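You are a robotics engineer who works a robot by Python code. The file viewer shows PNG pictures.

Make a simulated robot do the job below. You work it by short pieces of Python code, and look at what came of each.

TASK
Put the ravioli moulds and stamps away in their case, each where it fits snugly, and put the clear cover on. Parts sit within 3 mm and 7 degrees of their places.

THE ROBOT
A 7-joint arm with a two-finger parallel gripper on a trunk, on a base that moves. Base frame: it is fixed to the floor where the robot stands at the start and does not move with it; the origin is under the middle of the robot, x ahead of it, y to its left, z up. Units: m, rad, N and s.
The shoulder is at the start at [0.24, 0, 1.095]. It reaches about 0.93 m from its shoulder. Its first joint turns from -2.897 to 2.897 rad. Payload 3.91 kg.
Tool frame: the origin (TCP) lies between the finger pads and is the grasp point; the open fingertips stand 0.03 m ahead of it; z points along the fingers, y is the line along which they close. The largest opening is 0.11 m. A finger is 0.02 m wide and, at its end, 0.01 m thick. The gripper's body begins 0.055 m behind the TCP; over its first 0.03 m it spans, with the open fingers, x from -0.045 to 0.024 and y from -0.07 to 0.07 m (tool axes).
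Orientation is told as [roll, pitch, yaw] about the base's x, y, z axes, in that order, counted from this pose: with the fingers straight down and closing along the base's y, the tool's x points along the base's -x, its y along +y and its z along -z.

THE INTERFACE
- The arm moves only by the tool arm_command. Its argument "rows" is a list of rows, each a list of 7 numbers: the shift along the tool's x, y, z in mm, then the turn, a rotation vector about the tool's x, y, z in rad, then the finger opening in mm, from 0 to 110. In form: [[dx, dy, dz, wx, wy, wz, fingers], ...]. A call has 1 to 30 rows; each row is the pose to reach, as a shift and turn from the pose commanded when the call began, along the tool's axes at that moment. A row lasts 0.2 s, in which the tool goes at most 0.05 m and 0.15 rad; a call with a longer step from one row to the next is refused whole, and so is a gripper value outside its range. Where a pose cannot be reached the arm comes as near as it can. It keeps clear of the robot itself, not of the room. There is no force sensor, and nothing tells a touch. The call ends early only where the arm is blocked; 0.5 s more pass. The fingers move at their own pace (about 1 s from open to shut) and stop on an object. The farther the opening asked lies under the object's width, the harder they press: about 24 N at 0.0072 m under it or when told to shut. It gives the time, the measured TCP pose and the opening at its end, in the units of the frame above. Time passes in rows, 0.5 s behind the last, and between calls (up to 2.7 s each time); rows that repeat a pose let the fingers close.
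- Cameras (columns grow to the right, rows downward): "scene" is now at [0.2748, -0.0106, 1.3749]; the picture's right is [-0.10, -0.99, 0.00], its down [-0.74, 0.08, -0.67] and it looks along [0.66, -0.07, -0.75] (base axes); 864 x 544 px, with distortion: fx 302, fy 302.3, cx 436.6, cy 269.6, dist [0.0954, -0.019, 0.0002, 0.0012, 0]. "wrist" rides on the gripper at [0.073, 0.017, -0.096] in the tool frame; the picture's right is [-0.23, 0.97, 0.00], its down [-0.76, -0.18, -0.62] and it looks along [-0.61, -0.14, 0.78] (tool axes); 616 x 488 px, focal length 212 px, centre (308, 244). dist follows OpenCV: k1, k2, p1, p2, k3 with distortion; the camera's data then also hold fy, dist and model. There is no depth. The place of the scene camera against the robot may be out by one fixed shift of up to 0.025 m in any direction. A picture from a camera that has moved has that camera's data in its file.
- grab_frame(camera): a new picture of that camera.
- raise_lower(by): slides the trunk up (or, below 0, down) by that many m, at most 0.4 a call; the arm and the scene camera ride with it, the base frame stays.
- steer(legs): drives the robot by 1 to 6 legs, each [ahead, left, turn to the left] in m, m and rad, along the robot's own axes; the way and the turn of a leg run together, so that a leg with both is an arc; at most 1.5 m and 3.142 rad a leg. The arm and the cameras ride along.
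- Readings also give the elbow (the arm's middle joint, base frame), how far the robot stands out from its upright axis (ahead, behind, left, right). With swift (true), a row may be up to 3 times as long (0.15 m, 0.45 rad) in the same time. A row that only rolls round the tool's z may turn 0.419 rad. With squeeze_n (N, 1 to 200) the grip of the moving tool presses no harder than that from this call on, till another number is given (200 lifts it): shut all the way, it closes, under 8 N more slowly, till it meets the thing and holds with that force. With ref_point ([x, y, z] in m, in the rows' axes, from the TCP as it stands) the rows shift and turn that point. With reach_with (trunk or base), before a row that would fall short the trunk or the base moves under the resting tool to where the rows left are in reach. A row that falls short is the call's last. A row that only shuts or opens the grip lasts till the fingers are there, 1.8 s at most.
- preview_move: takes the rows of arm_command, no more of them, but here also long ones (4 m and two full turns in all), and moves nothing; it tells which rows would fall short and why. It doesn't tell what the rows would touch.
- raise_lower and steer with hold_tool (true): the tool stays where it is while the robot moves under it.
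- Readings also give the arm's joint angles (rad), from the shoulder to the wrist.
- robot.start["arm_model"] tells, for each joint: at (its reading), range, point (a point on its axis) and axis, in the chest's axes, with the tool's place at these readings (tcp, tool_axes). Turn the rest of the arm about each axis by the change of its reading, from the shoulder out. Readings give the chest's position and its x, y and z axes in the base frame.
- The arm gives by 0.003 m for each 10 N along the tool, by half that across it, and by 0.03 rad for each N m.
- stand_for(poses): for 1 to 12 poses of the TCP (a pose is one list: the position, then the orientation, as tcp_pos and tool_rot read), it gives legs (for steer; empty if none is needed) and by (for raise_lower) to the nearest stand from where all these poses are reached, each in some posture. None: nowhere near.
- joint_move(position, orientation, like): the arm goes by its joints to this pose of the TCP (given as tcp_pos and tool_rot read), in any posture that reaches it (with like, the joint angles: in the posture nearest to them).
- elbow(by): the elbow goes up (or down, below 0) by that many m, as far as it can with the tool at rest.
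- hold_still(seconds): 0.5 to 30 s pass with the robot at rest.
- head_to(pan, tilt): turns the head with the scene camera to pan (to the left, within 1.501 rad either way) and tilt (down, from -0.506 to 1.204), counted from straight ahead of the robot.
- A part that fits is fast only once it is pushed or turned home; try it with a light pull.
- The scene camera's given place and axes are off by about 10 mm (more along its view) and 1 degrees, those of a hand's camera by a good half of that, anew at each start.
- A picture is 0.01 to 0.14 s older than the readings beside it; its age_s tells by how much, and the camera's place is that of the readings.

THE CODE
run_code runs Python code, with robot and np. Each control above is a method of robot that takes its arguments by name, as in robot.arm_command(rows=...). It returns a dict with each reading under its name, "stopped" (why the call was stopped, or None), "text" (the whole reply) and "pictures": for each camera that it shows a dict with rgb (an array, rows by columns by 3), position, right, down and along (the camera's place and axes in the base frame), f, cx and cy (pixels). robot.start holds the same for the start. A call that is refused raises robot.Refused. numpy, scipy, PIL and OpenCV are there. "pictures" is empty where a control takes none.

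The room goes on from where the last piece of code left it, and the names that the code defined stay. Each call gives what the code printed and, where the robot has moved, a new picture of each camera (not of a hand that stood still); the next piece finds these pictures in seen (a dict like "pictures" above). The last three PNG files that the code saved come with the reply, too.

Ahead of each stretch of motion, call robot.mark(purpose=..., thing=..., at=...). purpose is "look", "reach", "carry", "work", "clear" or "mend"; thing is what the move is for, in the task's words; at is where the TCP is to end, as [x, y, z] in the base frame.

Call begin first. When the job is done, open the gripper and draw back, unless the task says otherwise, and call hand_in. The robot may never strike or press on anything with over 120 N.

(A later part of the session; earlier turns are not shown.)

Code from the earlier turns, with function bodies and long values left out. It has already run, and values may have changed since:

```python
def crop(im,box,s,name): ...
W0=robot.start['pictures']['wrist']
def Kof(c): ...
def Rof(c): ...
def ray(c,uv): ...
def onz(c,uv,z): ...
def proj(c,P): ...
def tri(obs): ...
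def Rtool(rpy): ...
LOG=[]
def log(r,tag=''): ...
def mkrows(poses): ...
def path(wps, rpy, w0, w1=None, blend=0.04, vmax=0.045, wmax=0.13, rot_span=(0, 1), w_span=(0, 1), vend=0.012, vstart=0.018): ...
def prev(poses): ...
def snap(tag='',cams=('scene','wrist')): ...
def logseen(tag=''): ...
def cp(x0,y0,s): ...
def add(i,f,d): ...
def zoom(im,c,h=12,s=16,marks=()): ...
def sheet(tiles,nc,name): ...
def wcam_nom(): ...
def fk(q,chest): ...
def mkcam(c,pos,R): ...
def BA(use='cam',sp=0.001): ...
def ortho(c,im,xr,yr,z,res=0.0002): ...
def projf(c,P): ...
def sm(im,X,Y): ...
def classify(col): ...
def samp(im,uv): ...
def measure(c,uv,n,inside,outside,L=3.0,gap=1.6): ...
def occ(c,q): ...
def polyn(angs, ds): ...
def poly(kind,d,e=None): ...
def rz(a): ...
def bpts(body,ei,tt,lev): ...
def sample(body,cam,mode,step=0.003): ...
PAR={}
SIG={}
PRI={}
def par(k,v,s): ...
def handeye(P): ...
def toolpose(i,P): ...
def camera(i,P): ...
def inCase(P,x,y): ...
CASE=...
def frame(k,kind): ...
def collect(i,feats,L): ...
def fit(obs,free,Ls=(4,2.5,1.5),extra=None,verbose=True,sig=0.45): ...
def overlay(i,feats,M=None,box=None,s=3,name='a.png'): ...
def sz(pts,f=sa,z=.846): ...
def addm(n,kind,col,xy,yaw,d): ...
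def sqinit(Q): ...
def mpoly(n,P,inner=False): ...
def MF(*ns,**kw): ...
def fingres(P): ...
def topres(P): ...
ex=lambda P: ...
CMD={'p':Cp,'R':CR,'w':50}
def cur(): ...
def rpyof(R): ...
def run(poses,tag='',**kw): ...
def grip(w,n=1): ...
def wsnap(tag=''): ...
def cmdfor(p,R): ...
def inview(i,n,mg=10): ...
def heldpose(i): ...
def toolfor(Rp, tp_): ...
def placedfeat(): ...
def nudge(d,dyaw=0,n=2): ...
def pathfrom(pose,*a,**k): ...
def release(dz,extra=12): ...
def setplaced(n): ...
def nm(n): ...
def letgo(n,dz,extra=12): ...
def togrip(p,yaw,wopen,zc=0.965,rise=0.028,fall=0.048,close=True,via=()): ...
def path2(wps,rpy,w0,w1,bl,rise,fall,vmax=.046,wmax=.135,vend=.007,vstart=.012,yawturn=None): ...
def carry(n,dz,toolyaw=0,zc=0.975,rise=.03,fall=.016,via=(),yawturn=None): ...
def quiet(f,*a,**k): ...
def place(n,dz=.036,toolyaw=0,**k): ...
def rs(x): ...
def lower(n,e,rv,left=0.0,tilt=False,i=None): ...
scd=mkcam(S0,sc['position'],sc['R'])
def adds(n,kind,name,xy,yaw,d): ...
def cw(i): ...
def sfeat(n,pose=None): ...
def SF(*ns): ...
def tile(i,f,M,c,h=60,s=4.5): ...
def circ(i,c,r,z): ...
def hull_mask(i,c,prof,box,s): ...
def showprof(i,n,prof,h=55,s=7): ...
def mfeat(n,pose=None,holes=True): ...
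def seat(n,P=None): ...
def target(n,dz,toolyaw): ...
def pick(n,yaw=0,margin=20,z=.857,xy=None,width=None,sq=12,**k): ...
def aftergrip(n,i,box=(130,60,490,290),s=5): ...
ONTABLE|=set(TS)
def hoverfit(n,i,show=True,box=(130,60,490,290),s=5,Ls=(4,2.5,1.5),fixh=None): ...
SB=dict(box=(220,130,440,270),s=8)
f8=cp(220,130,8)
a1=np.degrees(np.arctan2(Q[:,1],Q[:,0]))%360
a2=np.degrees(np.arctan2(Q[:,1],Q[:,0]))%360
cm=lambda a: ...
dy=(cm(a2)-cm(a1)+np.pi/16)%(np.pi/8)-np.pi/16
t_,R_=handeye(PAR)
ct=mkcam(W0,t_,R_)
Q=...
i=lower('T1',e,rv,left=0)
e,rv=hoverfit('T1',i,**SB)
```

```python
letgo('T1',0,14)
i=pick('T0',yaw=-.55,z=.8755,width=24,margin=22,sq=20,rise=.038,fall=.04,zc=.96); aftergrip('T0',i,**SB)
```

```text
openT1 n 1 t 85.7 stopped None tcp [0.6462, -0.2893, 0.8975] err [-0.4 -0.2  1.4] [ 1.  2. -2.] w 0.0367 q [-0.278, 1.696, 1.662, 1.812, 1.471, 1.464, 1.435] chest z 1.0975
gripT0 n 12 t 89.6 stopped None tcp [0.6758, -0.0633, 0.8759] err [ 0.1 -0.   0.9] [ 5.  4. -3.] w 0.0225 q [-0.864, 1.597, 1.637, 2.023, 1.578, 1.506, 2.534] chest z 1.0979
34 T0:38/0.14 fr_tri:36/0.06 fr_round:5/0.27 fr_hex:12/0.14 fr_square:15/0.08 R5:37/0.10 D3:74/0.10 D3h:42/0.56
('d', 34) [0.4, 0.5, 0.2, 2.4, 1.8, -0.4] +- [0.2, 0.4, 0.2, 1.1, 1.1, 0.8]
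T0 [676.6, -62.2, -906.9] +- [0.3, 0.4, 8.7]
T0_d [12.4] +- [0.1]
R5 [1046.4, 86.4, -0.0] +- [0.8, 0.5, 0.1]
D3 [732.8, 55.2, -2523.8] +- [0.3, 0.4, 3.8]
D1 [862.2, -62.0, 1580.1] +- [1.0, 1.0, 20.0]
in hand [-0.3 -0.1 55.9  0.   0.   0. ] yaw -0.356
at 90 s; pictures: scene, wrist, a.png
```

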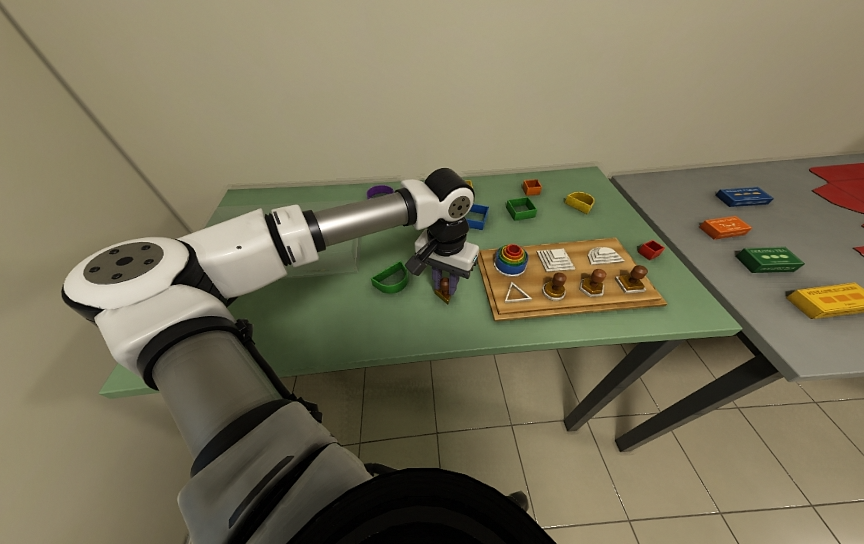

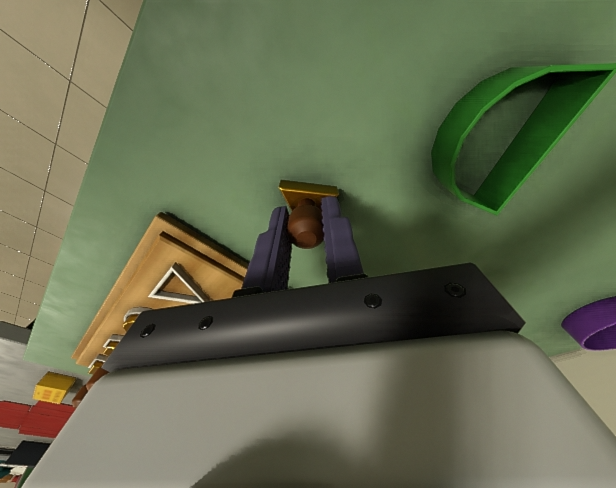

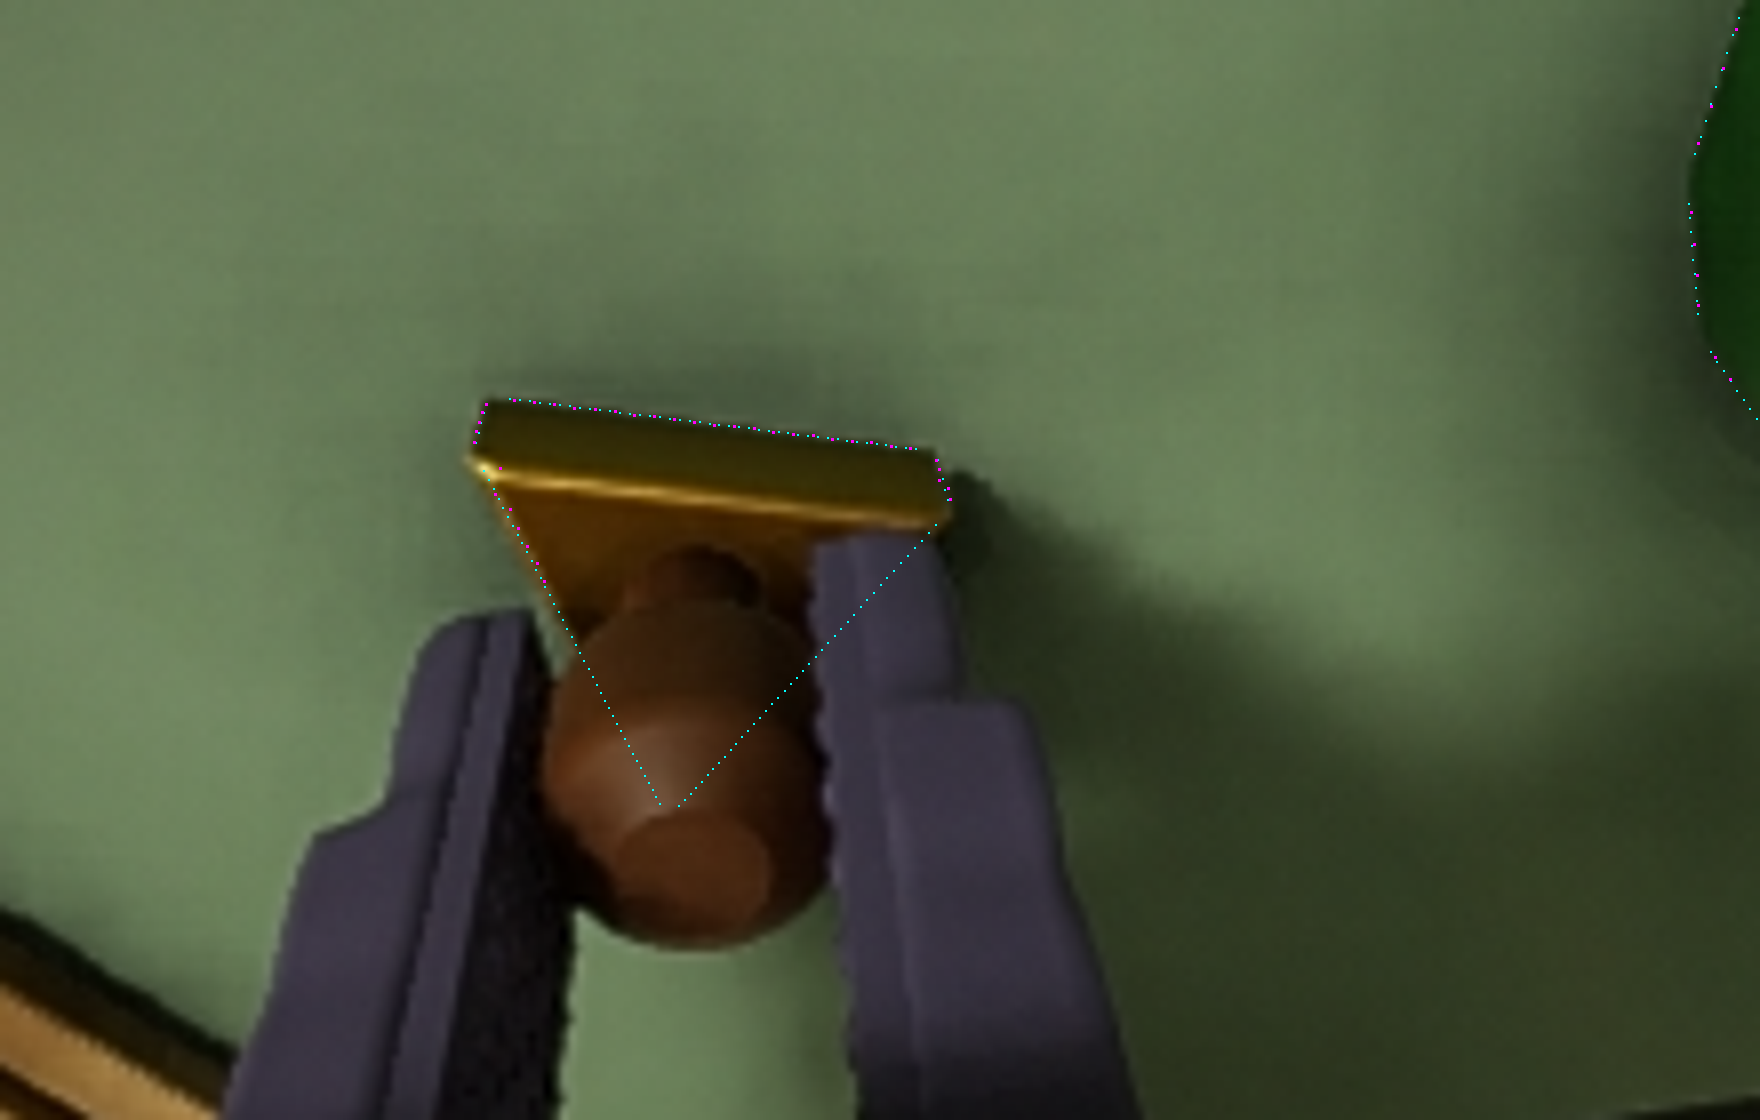

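```python
i=carry('T0',.013,.38,zc=.945,rise=.03,fall=.018); e,rv=hoverfit('T0',i,**SB)
```

```text
hoverT0 n 11 t 92.1 stopped None tcp [0.6482, -0.2101, 0.9057] err [ 0.1 -2.1 -1.8] [-1. -1.  0.] w 0.0225 q [-0.501, 1.698, 1.623, 1.957, 1.466, 1.478, 1.319] chest z 1.0979
35 plate:81/0.95 sqB:74/0.14 halfB:52/0.17 fr_tri:23/0.23 fr_round:19/0.18 fr_hex:26/0.15 fr_square:10/0.05
('d', 35) [0.3, -0.2, 1.7, 0.2, 0.8, 1.1] +- [0.1, 0.1, 0.2, 1.0, 1.0, 0.7]
PART minus SEAT mm [-0.4 -2.8 12.5] rot mrad [-1. -0. -1.]  tool minus cmd [ 0.1 -3.2  0. ]
at 92 s; pictures: scene, wrist, a.png
```

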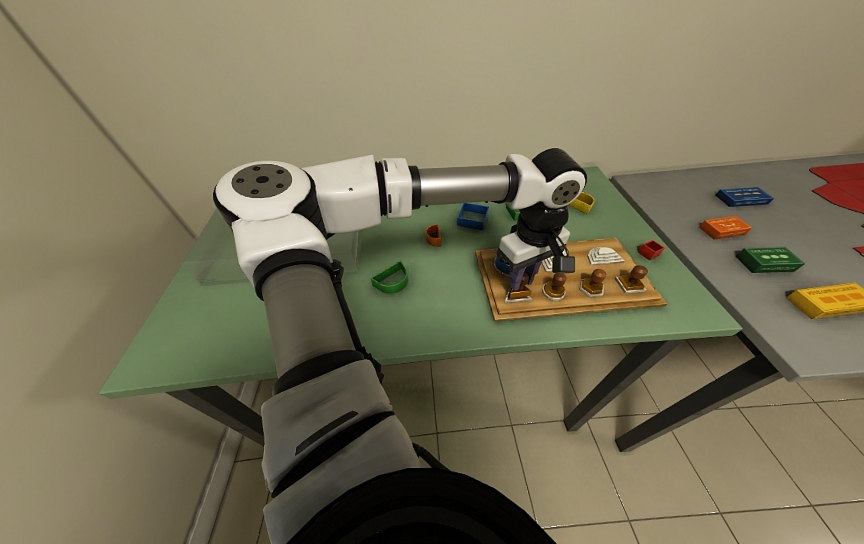

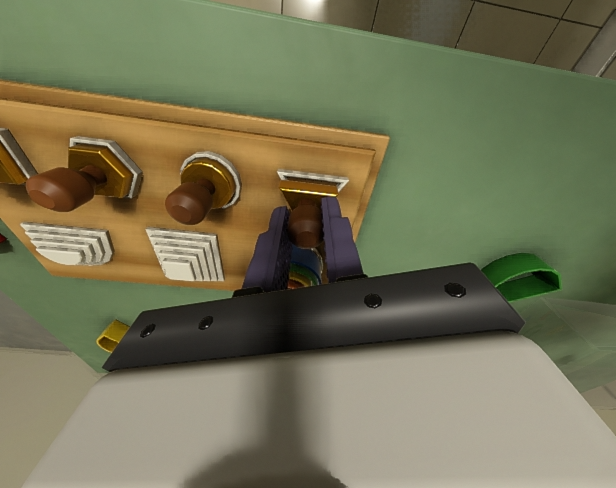

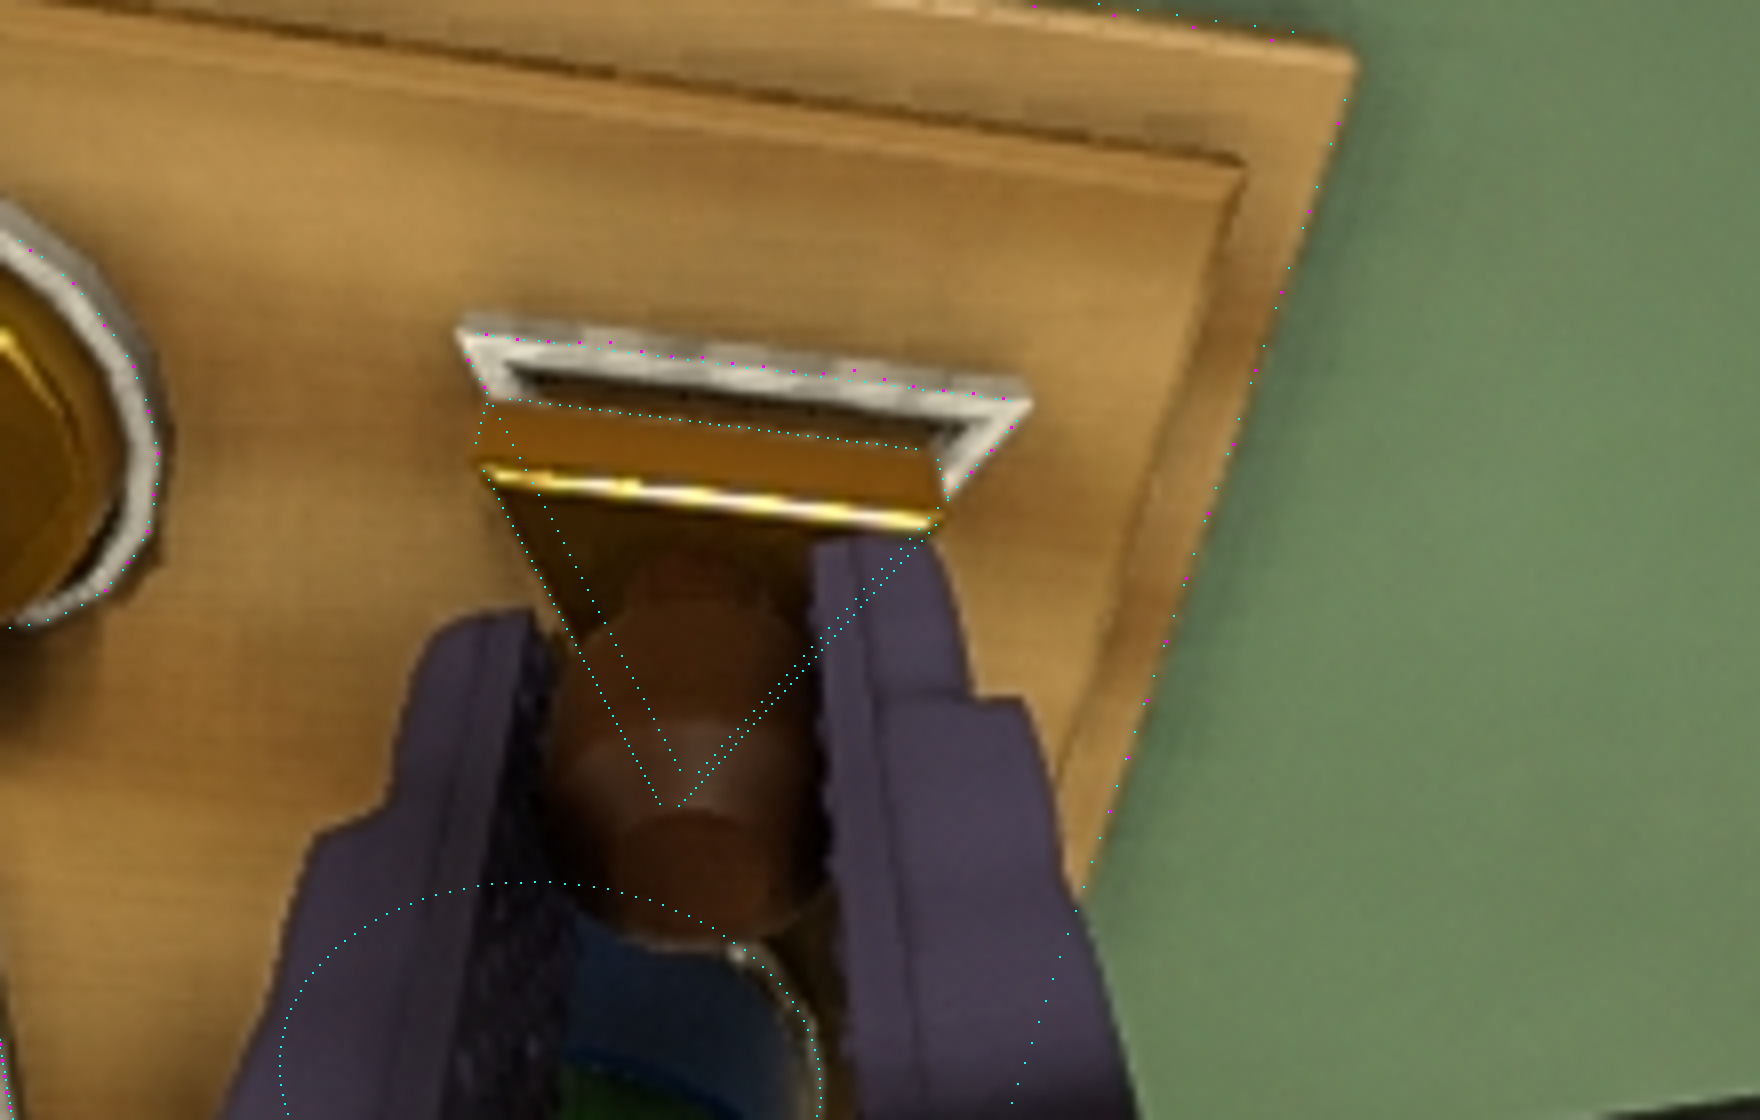

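```python
i=lower('T0',e,rv,left=0); e,rv=hoverfit('T0',i,**SB)
```

```text
seatT0 n 4 t 93.4 stopped None tcp [0.6484, -0.2094, 0.8938] err [ 0.  -2.9 -1.1] [-2. -0. -2.] w 0.0225 q [-0.506, 1.67, 1.637, 1.96, 1.497, 1.473, 1.321] chest z 1.0993
36 plate:71/0.36 sqB:71/0.10 halfB:51/0.19 fr_tri:19/0.19 fr_round:17/0.26 fr_hex:25/0.16 fr_square:2/0.10
('d', 36) [-1.1, -0.1, 1.0, -0.8, 0.6, 0.3] +- [0.1, 0.1, 0.2, 1.1, 1.1, 0.8]
PART minus SEAT mm [-0.6 -0.8  0.6] rot mrad [-1. -0. -2.]  tool minus cmd [-0.3 -2.7  0.7]
at 93 s; pictures: scene, wrist, a.png
```

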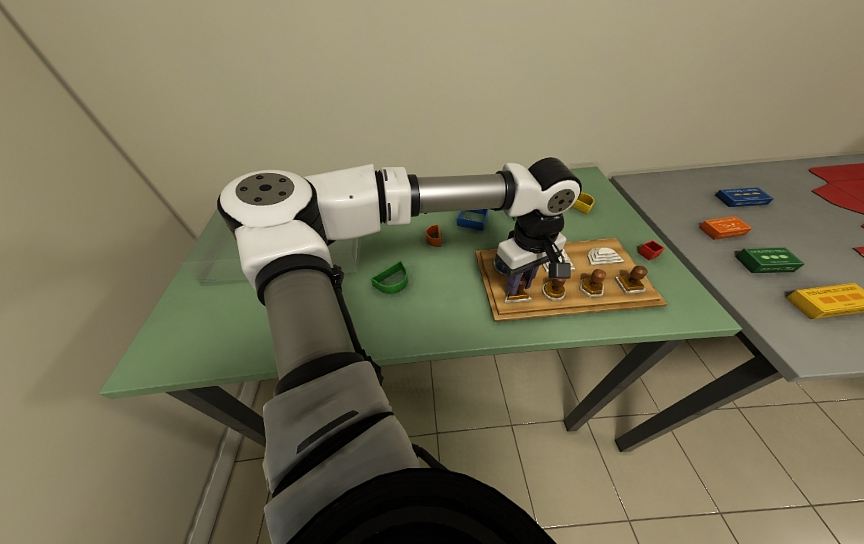

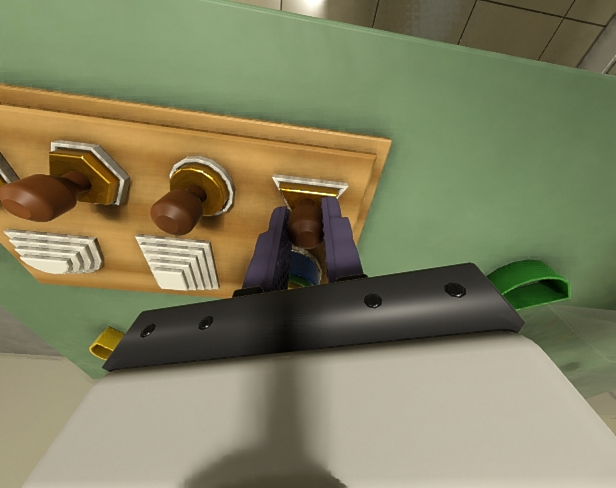

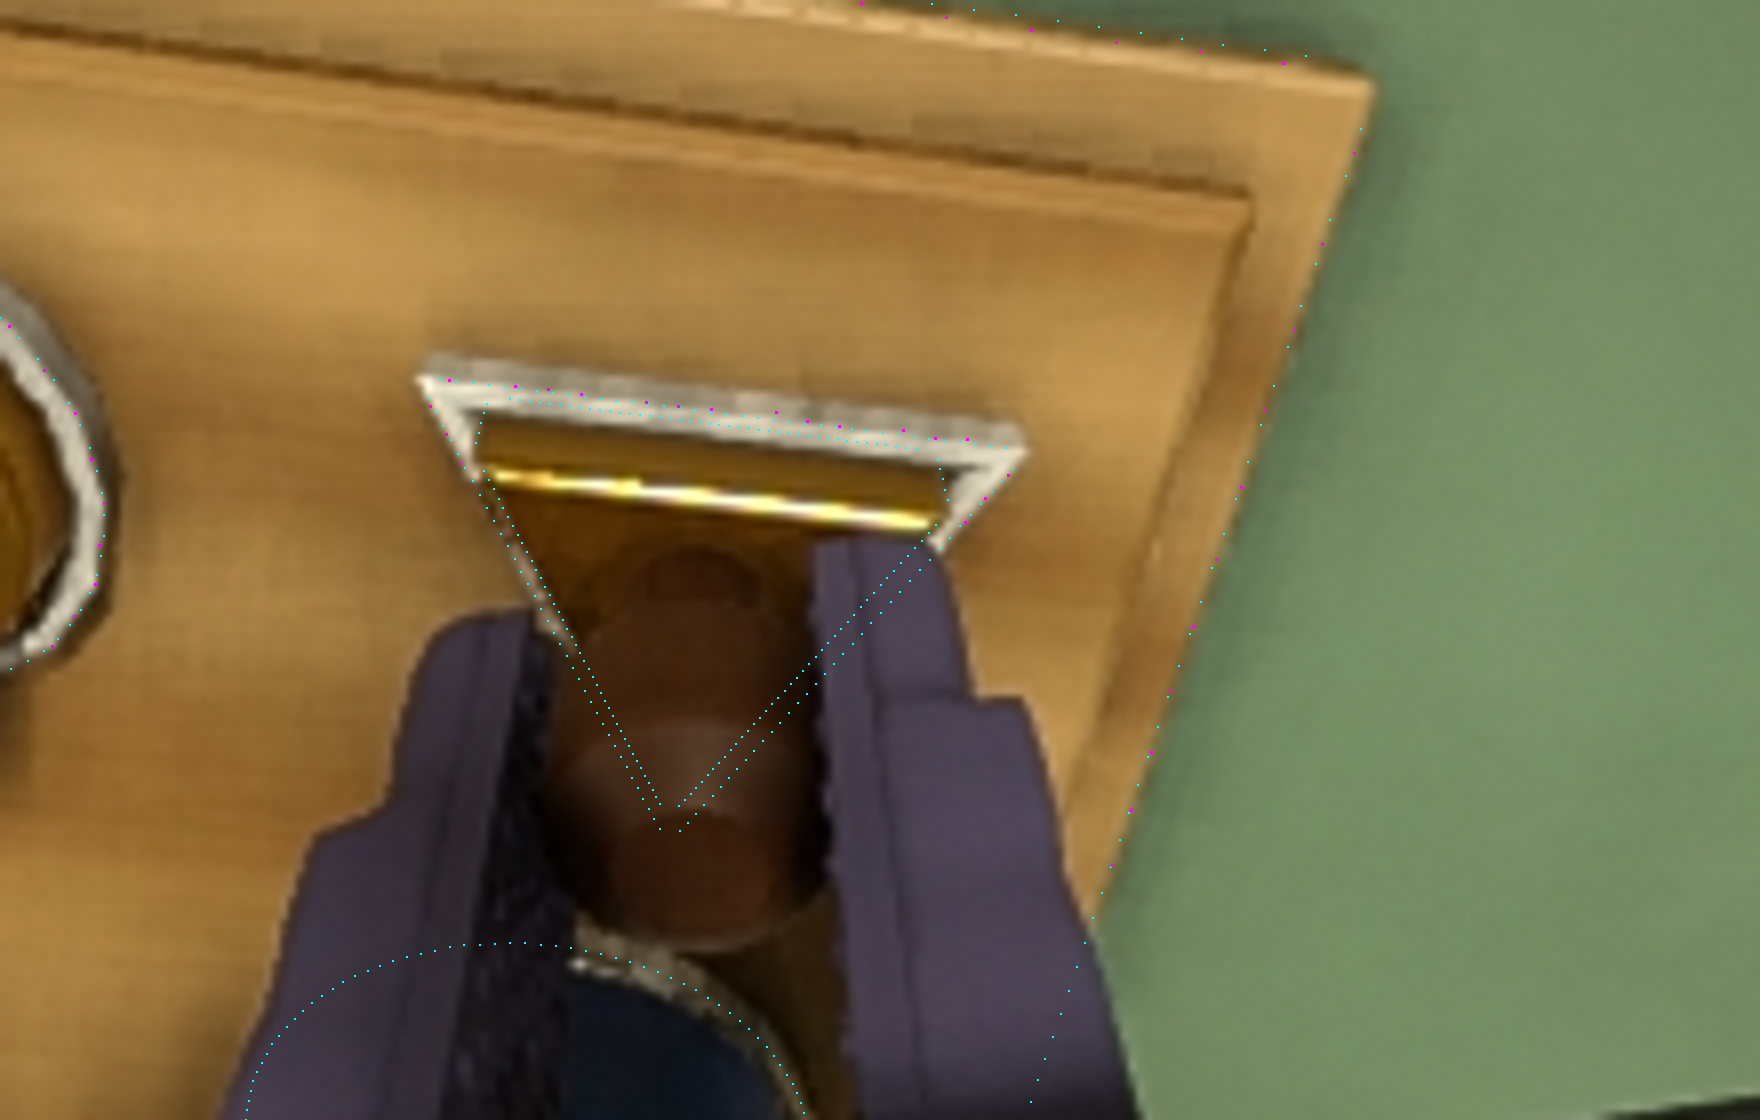

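```python
robot.mark(purpose='clear',thing='triangle stamp',at=(CMD['p']+[0,0,.085]).tolist())
ps=release(0,14); p0,R_=cur(); w=ps[-1][2]
ps+=[(p0+[0,0,z],R_,w) for z in (.016,.045,.072,.085)]
r0=run(ps,'openT0'); setplaced('T0')
print(r0['text'])
robot.mark(purpose='reach',thing='purple round mould',at=(CMD['p']+[.16,-.08,0]).tolist())
r1=robot.steer(legs=[[.16,-.08,0]]); log(r1,'steer'); print(r1['text'])
ids=snap('aftersteer'); print(ids)
```

```text
openT0 n 5 t 95.0 stopped None tcp [0.6477, -0.207, 0.9814] err [-0.7 -0.5  1.5] [-2. -0. -2.] w 0.0367 q [-0.518, 1.777, 1.482, 1.934, 1.34, 1.581, 1.342] chest z 1.0993
time: 95.0
tcp_pos: [0.6477, -0.207, 0.9814]
tool_rot: [0.003, 0.005, 0.375]
gripper_width: 0.0367
joint angles: [-0.518, 1.777, 1.482, 1.934, 1.34, 1.581, 1.342]
elbow: [0.5643, 0.1436, 1.1749]
joints allow a turn about the tool's z of: [1.571, -4.363]
trunk travel left (down, up): [-0.615, 0.068]
robot x, y, heading: [-0.0018, 0.0032, -0.002]
stands out: [0.696, 0.34, 0.34, 0.34]
chest position: [0.1396, -0.0004, 1.0993]
chest axes: [[1.0, 0.0, 0.0], [0.0, 1.0, 0.0], [0.0, 0.0, 1.0]]
head pan, tilt: [-0.101, 0.841]
time: 96.3
tcp_pos: [0.8088, -0.2877, 0.9792]
tool_rot: [0.006, 0.006, 0.372]
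gripper_width: 0.0367
joint angles: [-0.517, 1.777, 1.484, 1.932, 1.34, 1.581, 1.342]
elbow: [0.7243, 0.0649, 1.1772]
trunk travel left (down, up): [-0.614, 0.068]
robot x, y, heading: [0.1588, -0.0793, 0.002]
stands out: [0.698, 0.34, 0.34, 0.34]
chest position: [0.3028, -0.0809, 1.0983]
chest axes: [[1.0, -0.0001, -0.0023], [0.0001, 1.0, 0.0014], [0.0023, -0.0014, 1.0]]
head pan, tilt: [-0.101, 0.841]
[37, 38]
at 96 s; pictures: scene, wrist
```

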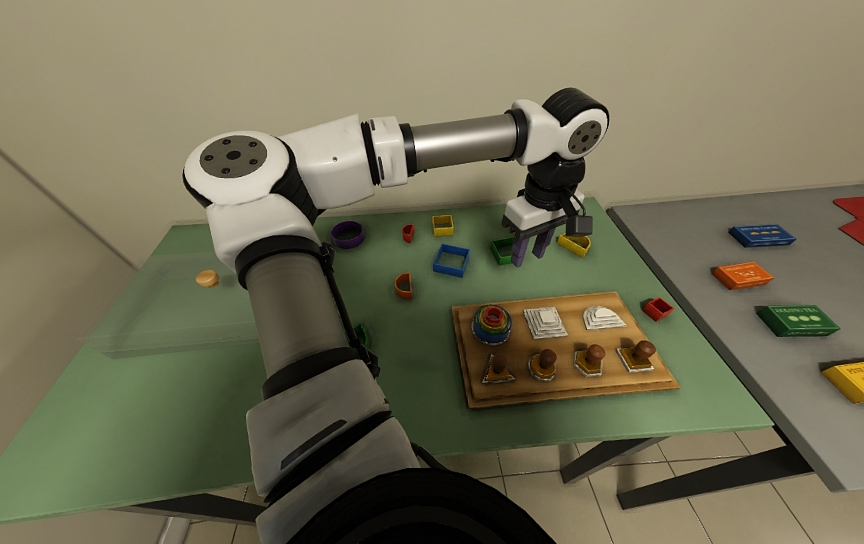

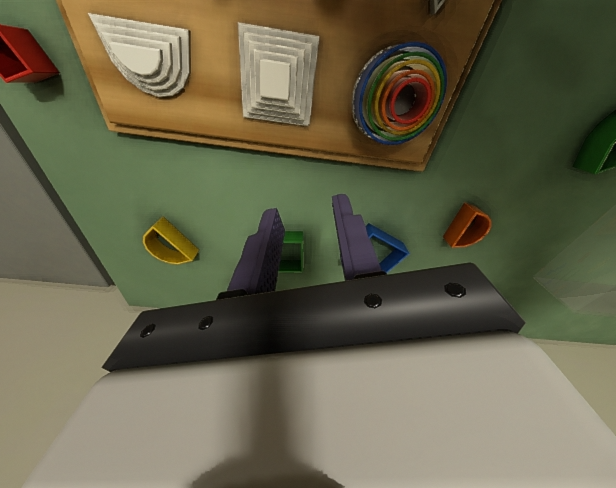

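```python
i=wsnap('rest'); print(LOG[38]['position'],LOG[i]['position'],LOG[38]['along'],LOG[i]['along'])
SIG[('d',i)][:]=[.004,.004,.002,.003,.003,.005]
f={**CASE,**MF('S0','D1','D2','S3','S4','D3')}
M=fit({i:f},[('d',i)],Ls=(5,2.5,1.5)); print(toolpose(i,PAR)[0],rpyof(toolpose(i,PAR)[1]))
overlay(i,f,M,name='a.png')
j=snap('rest',('scene',))[0]; print(j,LOG[j]['position'],LOG[j]['along'])
overlay(j,{**MF(*ONTABLE,holes=False),**CASE},None,(300,190,700,420),4.5,'b.png')
```

```text
[ 0.7365 -0.2995  1.0764] [ 0.7365 -0.2995  1.0764] [ 0.6102  0.0911 -0.787 ] [ 0.6102  0.0911 -0.787 ]
39 plate:70/0.22 coneB:1/0.13 sqB:61/0.17 halfB:66/0.09 S0:25/0.36 D1:59/0.54 D1h:14/1.14 D2:70/0.36 D2h:25/1.13 S3:38/0.57 S3h:22/0.67 S4:41/0.12 S4h:21/0.28 D3:28/0.17 D3h:6/0.83
('d', 39) [-2.3, 1.5, 1.1, 0.4, 3.7, 2.0] +- [0.2, 0.2, 0.1, 0.5, 1.0, 0.3]
[ 0.807224   -0.28723682  0.98067656] [0.00751165 0.0104921  0.37223934]
40 [ 0.4368 -0.0913  1.3782] [ 0.661  -0.0664 -0.7474]
at 96 s; pictures: a.png, b.png
```

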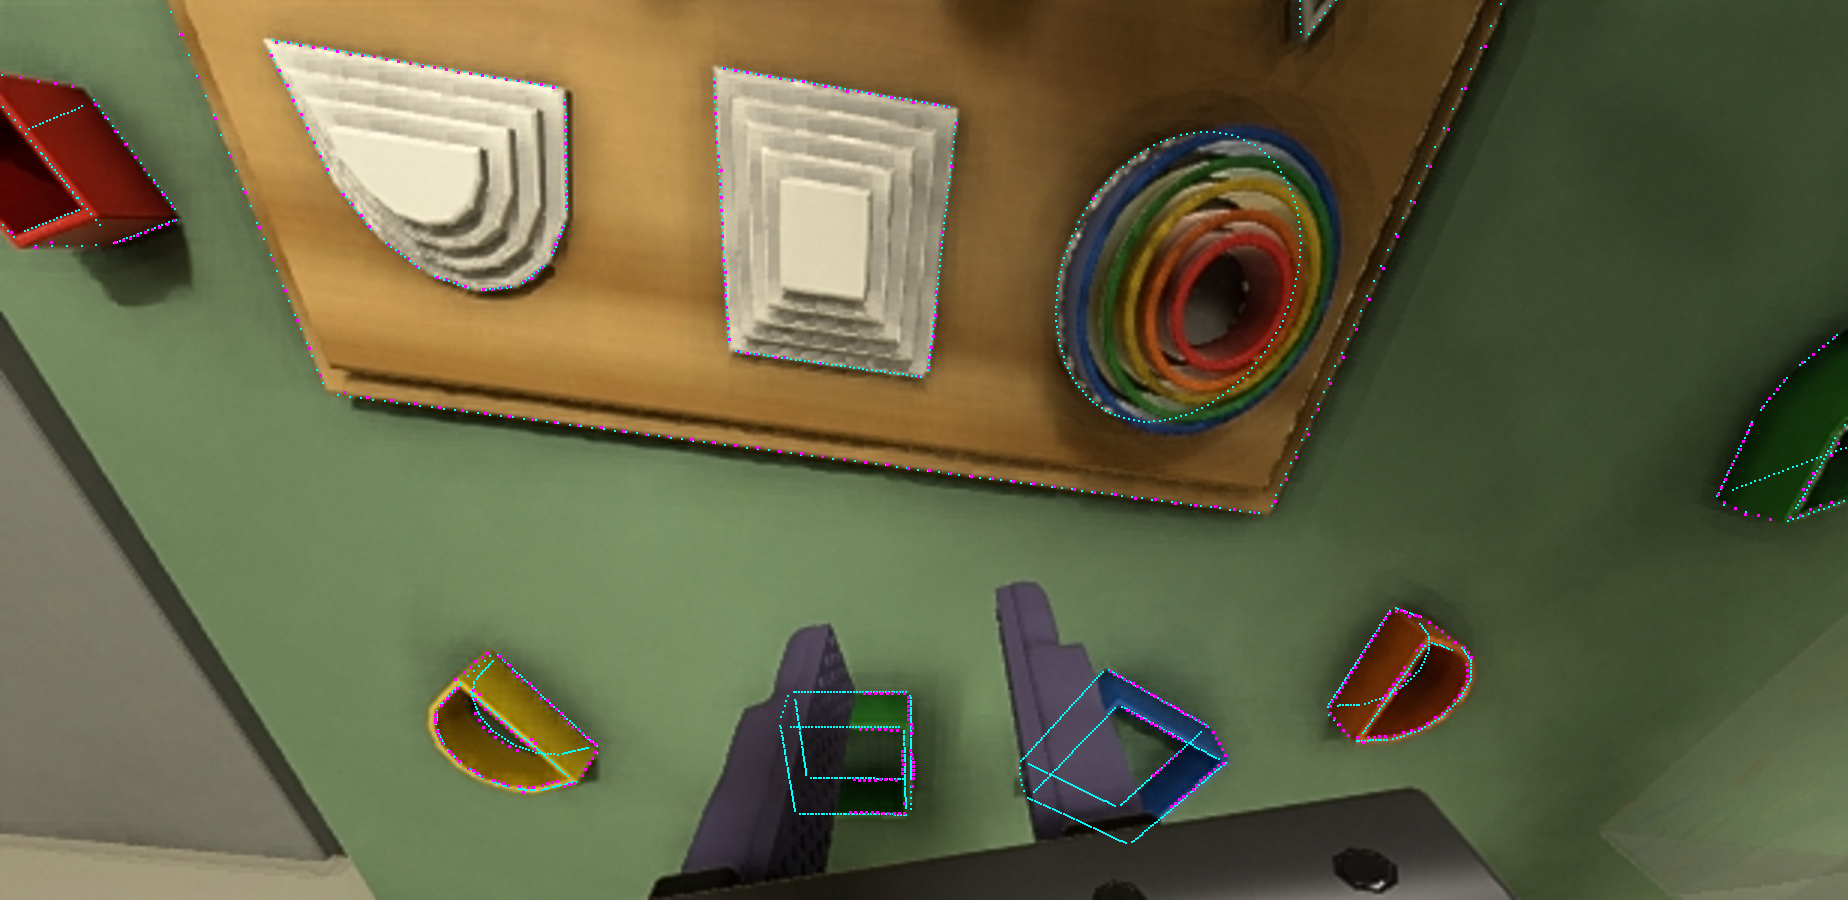

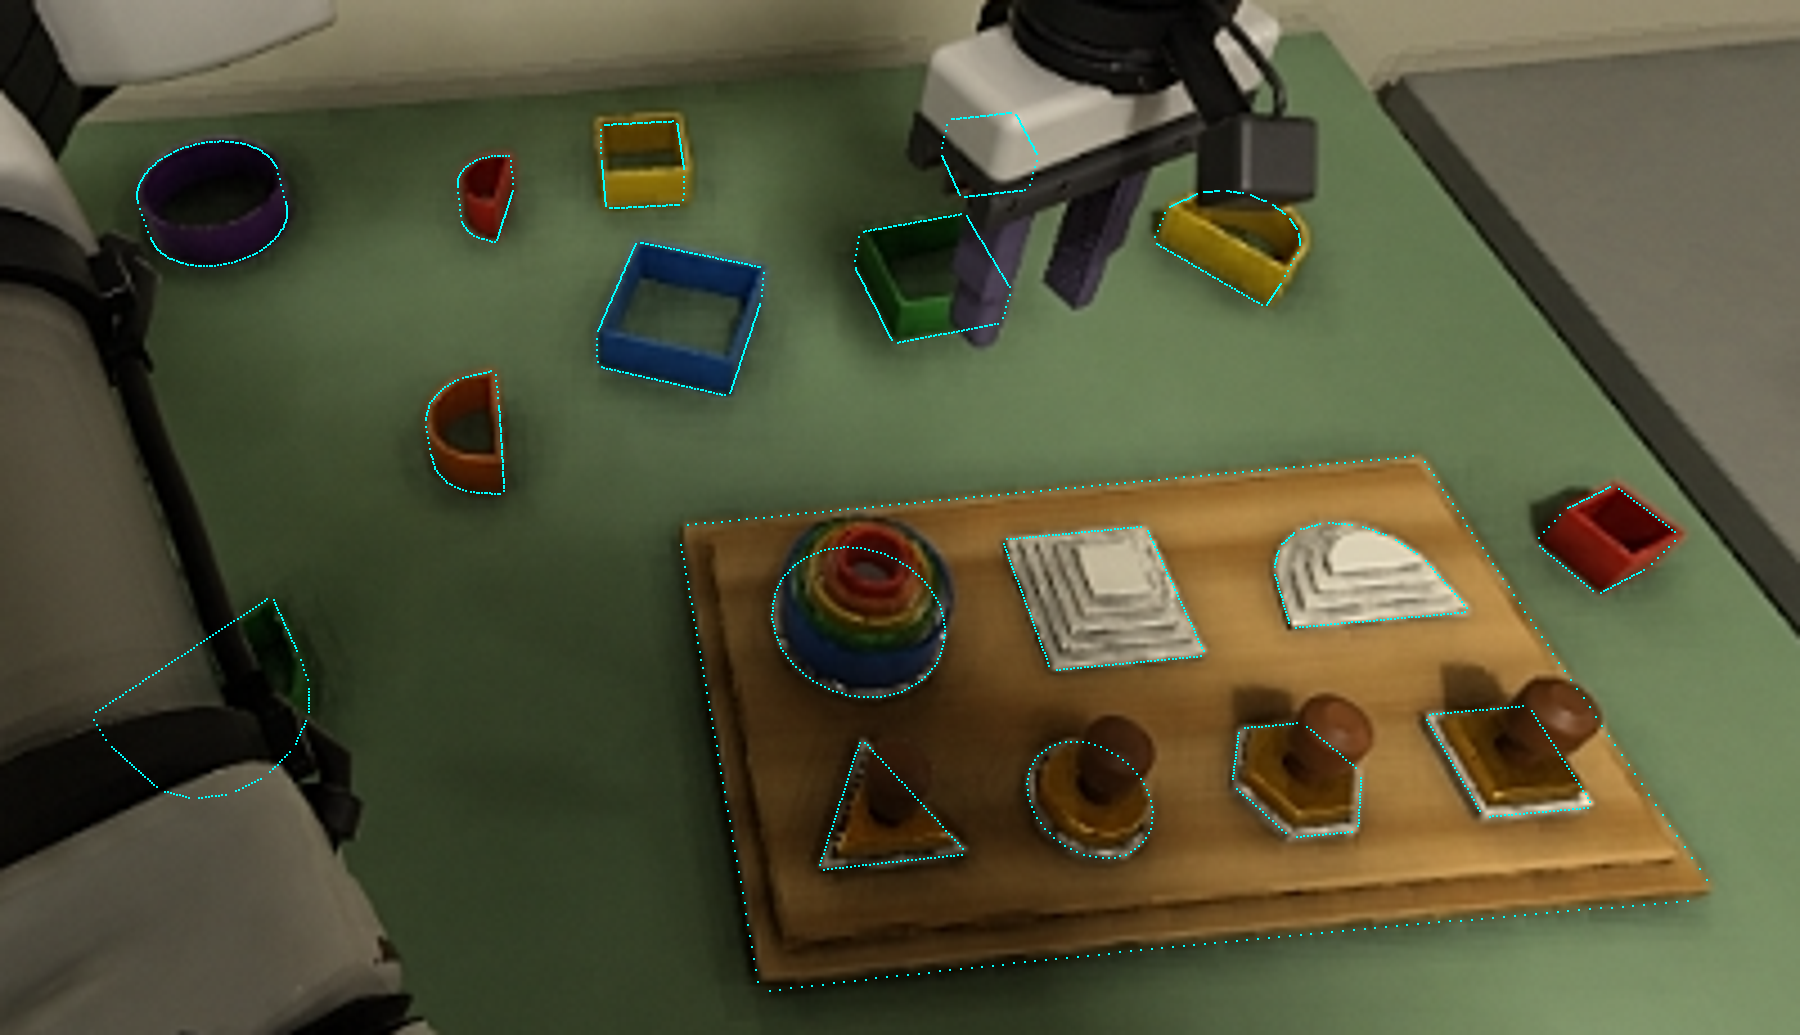

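```python
CMD['p']=CMD['p']+[.160,-.080,0]
for uv in [(227,188.5),(400,177),(598,166)]: print(onz(scd,uv,.8194).round(3))
print(onz(cw(39),(127,305),.8194).round(3))
for n,d in dict(R5=.0393,S0=.015,S1=.0201,S2=.0251,S3=.0302,S4=.0352,D0=.0025,D1=.0075,D2=.0125,D3=.0175).items(): PAR[n+'_d'][:]=PRI[n+'_d'][:]=d
rest=['R5','S0','S1','S2','S3','S4','D0','D1','D2','D3']
for n in rest: PRI[n]=PAR[n].copy(); SIG[n][:]=[.004,.004,.1 if n!='R5' else 1e-4]
OB={0:MF('S1','S2','D0','R5',holes=False),40:MF('R5','D0','S2','S4','D1','S0',holes=False),39:MF('D1','D2','S3','S4','S0',holes=False),19:MF('D1','S4','S3','S1',holes=False),25:MF('D3','D1','S2','D0',holes=False),7:MF('D2','S3','S4','D0','D1',holes=False),8:MF('D0','D2',holes=False),34:MF('D3','R5',holes=False),9:MF('S0',holes=False)}
M=fit(OB,rest,Ls=(3,1.5))
crop(LOG[39]['rgb'],(60,250,200,340),8,'a.png')
```

```text
[[1.14  0.541 0.819]]
[[1.163 0.029 0.819]]
[[ 1.144 -0.609  0.819]]
[[ 1.142 -0.609  0.819]]
0 S1:59/0.18 S2:74/0.88 D0:42/0.09 R5:74/0.12
40 R5:64/0.35 D0:43/0.29 S2:71/0.41 S4:102/0.11 D1:54/0.59 S0:50/0.30
39 D1:59/0.41 D2:73/0.69 S3:36/0.66 S4:41/0.10 S0:26/0.21
19 D1:56/0.29 S4:79/0.26 S3:43/0.17 S1:61/0.18
25 D3:79/0.42 D1:53/0.49 S2:74/0.40 D0:25/0.39
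7 D2:53/0.30 S3:32/0.09 S4:66/0.39 D1:43/0.26
8 D0:16/0.09 D2:37/0.20
34 D3:75/0.27 R5:37/0.30
9 S0:48/0.31
R5 [1046.8, 86.3, -0.0] +- [0.3, 0.3, 0.1]
S0 [753.5, -552.9, 377.3] +- [0.1, 0.2, 9.2]
S1 [1041.5, -363.0, 13.0] +- [0.2, 0.3, 17.6]
S2 [1059.0, -162.9, -36.8] +- [0.4, 0.2, 13.6]
S3 [944.9, -305.2, 129.6] +- [0.2, 0.1, 7.0]
S4 [929.4, -168.0, -395.1] +- [0.1, 0.1, 3.6]
D0 [1034.6, -76.1, 1302.1] +- [0.3, 0.2, 13.6]
D1 [862.1, -61.8, 1595.5] +- [0.1, 0.1, 4.9]
D2 [950.6, -467.4, -938.1] +- [0.2, 0.2, 9.9]
D3 [732.6, 55.2, -2518.9] +- [0.1, 0.1, 3.4]
at 96 s; pictures: a.png
```

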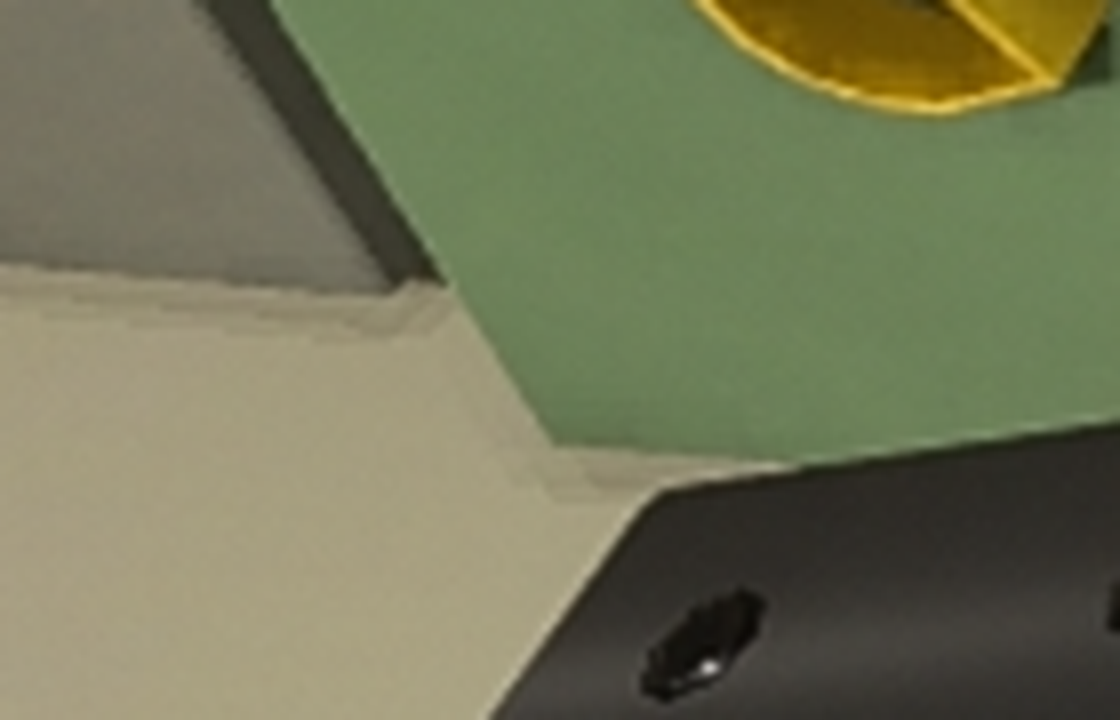

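```python
p=np.r_[PAR['R5'][:2],.857]; pc,rc=cmdfor(p,Rtool([0,0,.35]))
p0,_=cur(); mid=p0+(np.r_[pc[:2],.965]-p0)*.3
ps=path2([mid,np.r_[pc[:2],.965],pc],rc,CMD['w'],100,[.02,.06],0.0,.048); ps.append((ps[-1][0],ps[-1][1],0))
prev(ps)
robot.mark(purpose='reach',thing=nm('R5'),at=p.tolist())
run(ps,'gripR5',squeeze_n=12); i=wsnap('gripR5'); aftergrip('R5',i)
```

```text
every row is in reach
gripR5 n 16 t 101.0 stopped None tcp [1.0473, 0.0864, 0.8583] err [ 1.  -0.4  1.8] [-3. -1. -3.] w 0.0783 q [-0.742, 1.546, 1.641, 0.981, 1.552, 1.497, 2.555] chest z 1.0988
41 R5:49/0.16 R5h:34/0.10 D0:37/0.15 D0h:2/0.70
('d', 41) [0.1, 0.0, 0.5, -0.7, -0.3, 0.1] +- [0.6, 0.6, 0.4, 1.6, 1.7, 1.7]
R5 [1046.8, 86.1, -0.0] +- [0.7, 0.6, 0.1]
R5_d [39.3] +- [0.1]
D0 [1034.5, -76.2, 1297.5] +- [0.7, 0.7, 10.4]
in hand [ 0.7 -0.1 39.3  0.   0.   0. ] yaw -0.346
at 101 s; pictures: scene, wrist, a.png
```

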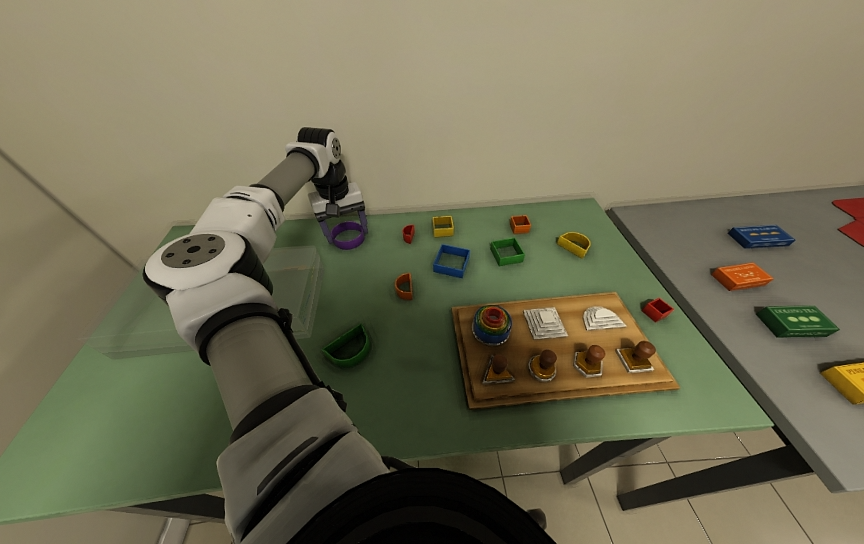

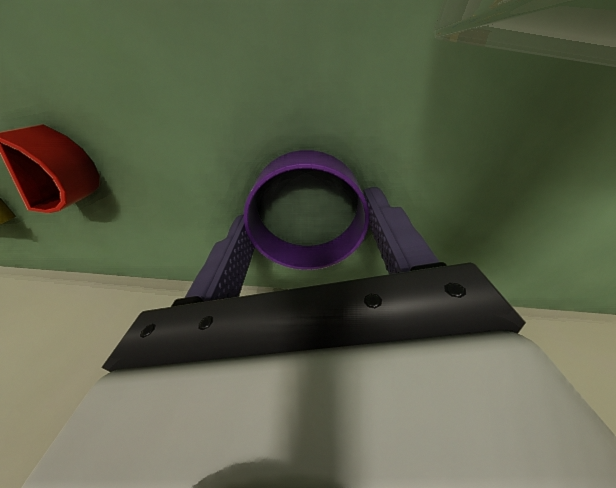

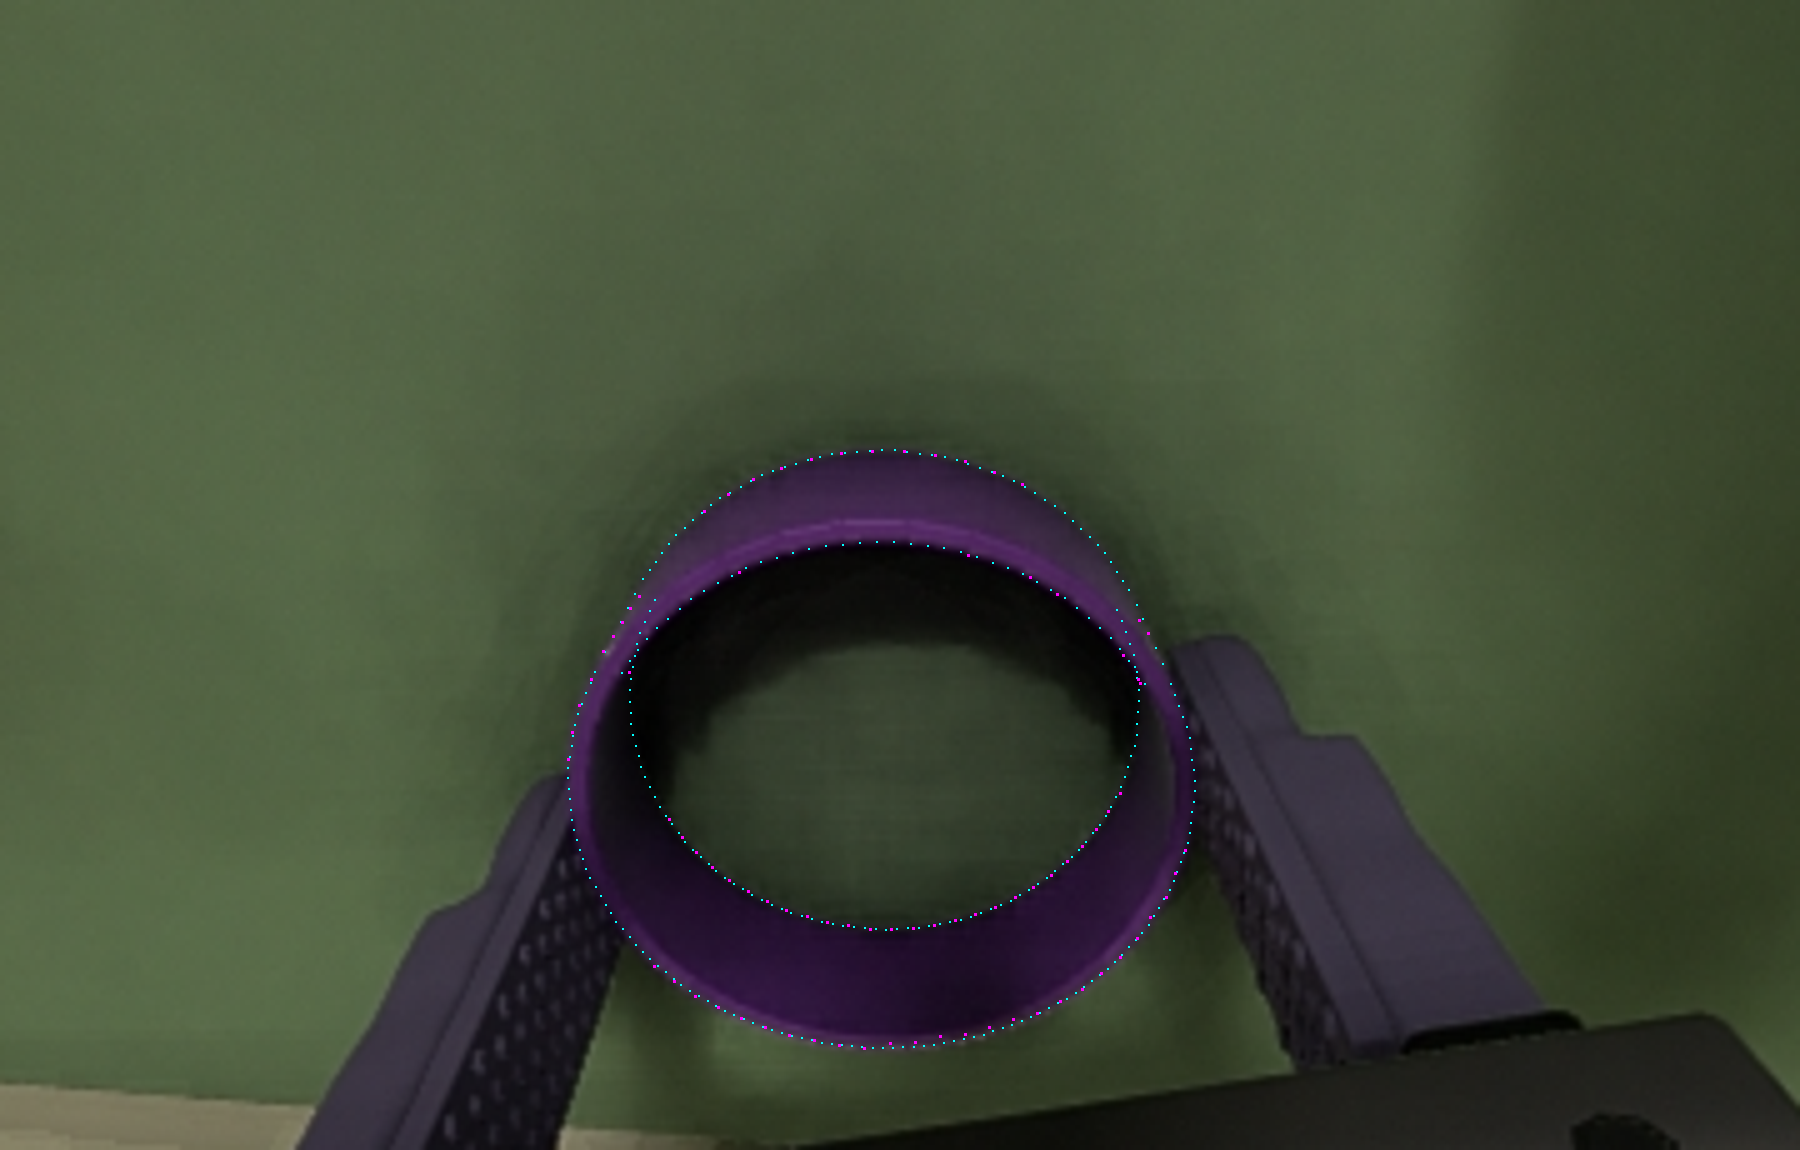

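```python
i=carry('R5',.04,0,zc=.975,fall=.02); e,rv=hoverfit('R5',i,box=(0,0,616,300),s=3)
```

```text
hoverR5 n 16 t 104.6 stopped None tcp [0.7346, -0.2157, 0.9183] err [-1.1  2.4  0.4] [ 0.  1. -2.] w 0.078 q [-0.759, 1.702, 1.56, 2.288, 1.468, 1.489, 1.616] chest z 1.099
42 plate:62/0.22 sqB:58/0.15 halfB:55/0.16 fr_round:1/0.02 fr_hex:18/0.15 fr_square:7/0.43 R5:42/0.34 R5h:43/0.38
('d', 42) [-0.6, -0.9, 0.2, 0.3, 0.3, 1.1] +- [0.2, 0.2, 0.2, 1.2, 1.2, 0.9]
h [0.4, -0.1, 39.7, -0.7, -3.0, -0.0] +- [0.2, 0.1, 0.3, 4.5, 4.6, 0.1]
PART minus SEAT mm [-0.9  1.2 39.3] rot mrad [ 2. -5.  0.]  tool minus cmd [-0.8  0.7  0.1]
at 105 s; pictures: scene, wrist, a.png
```

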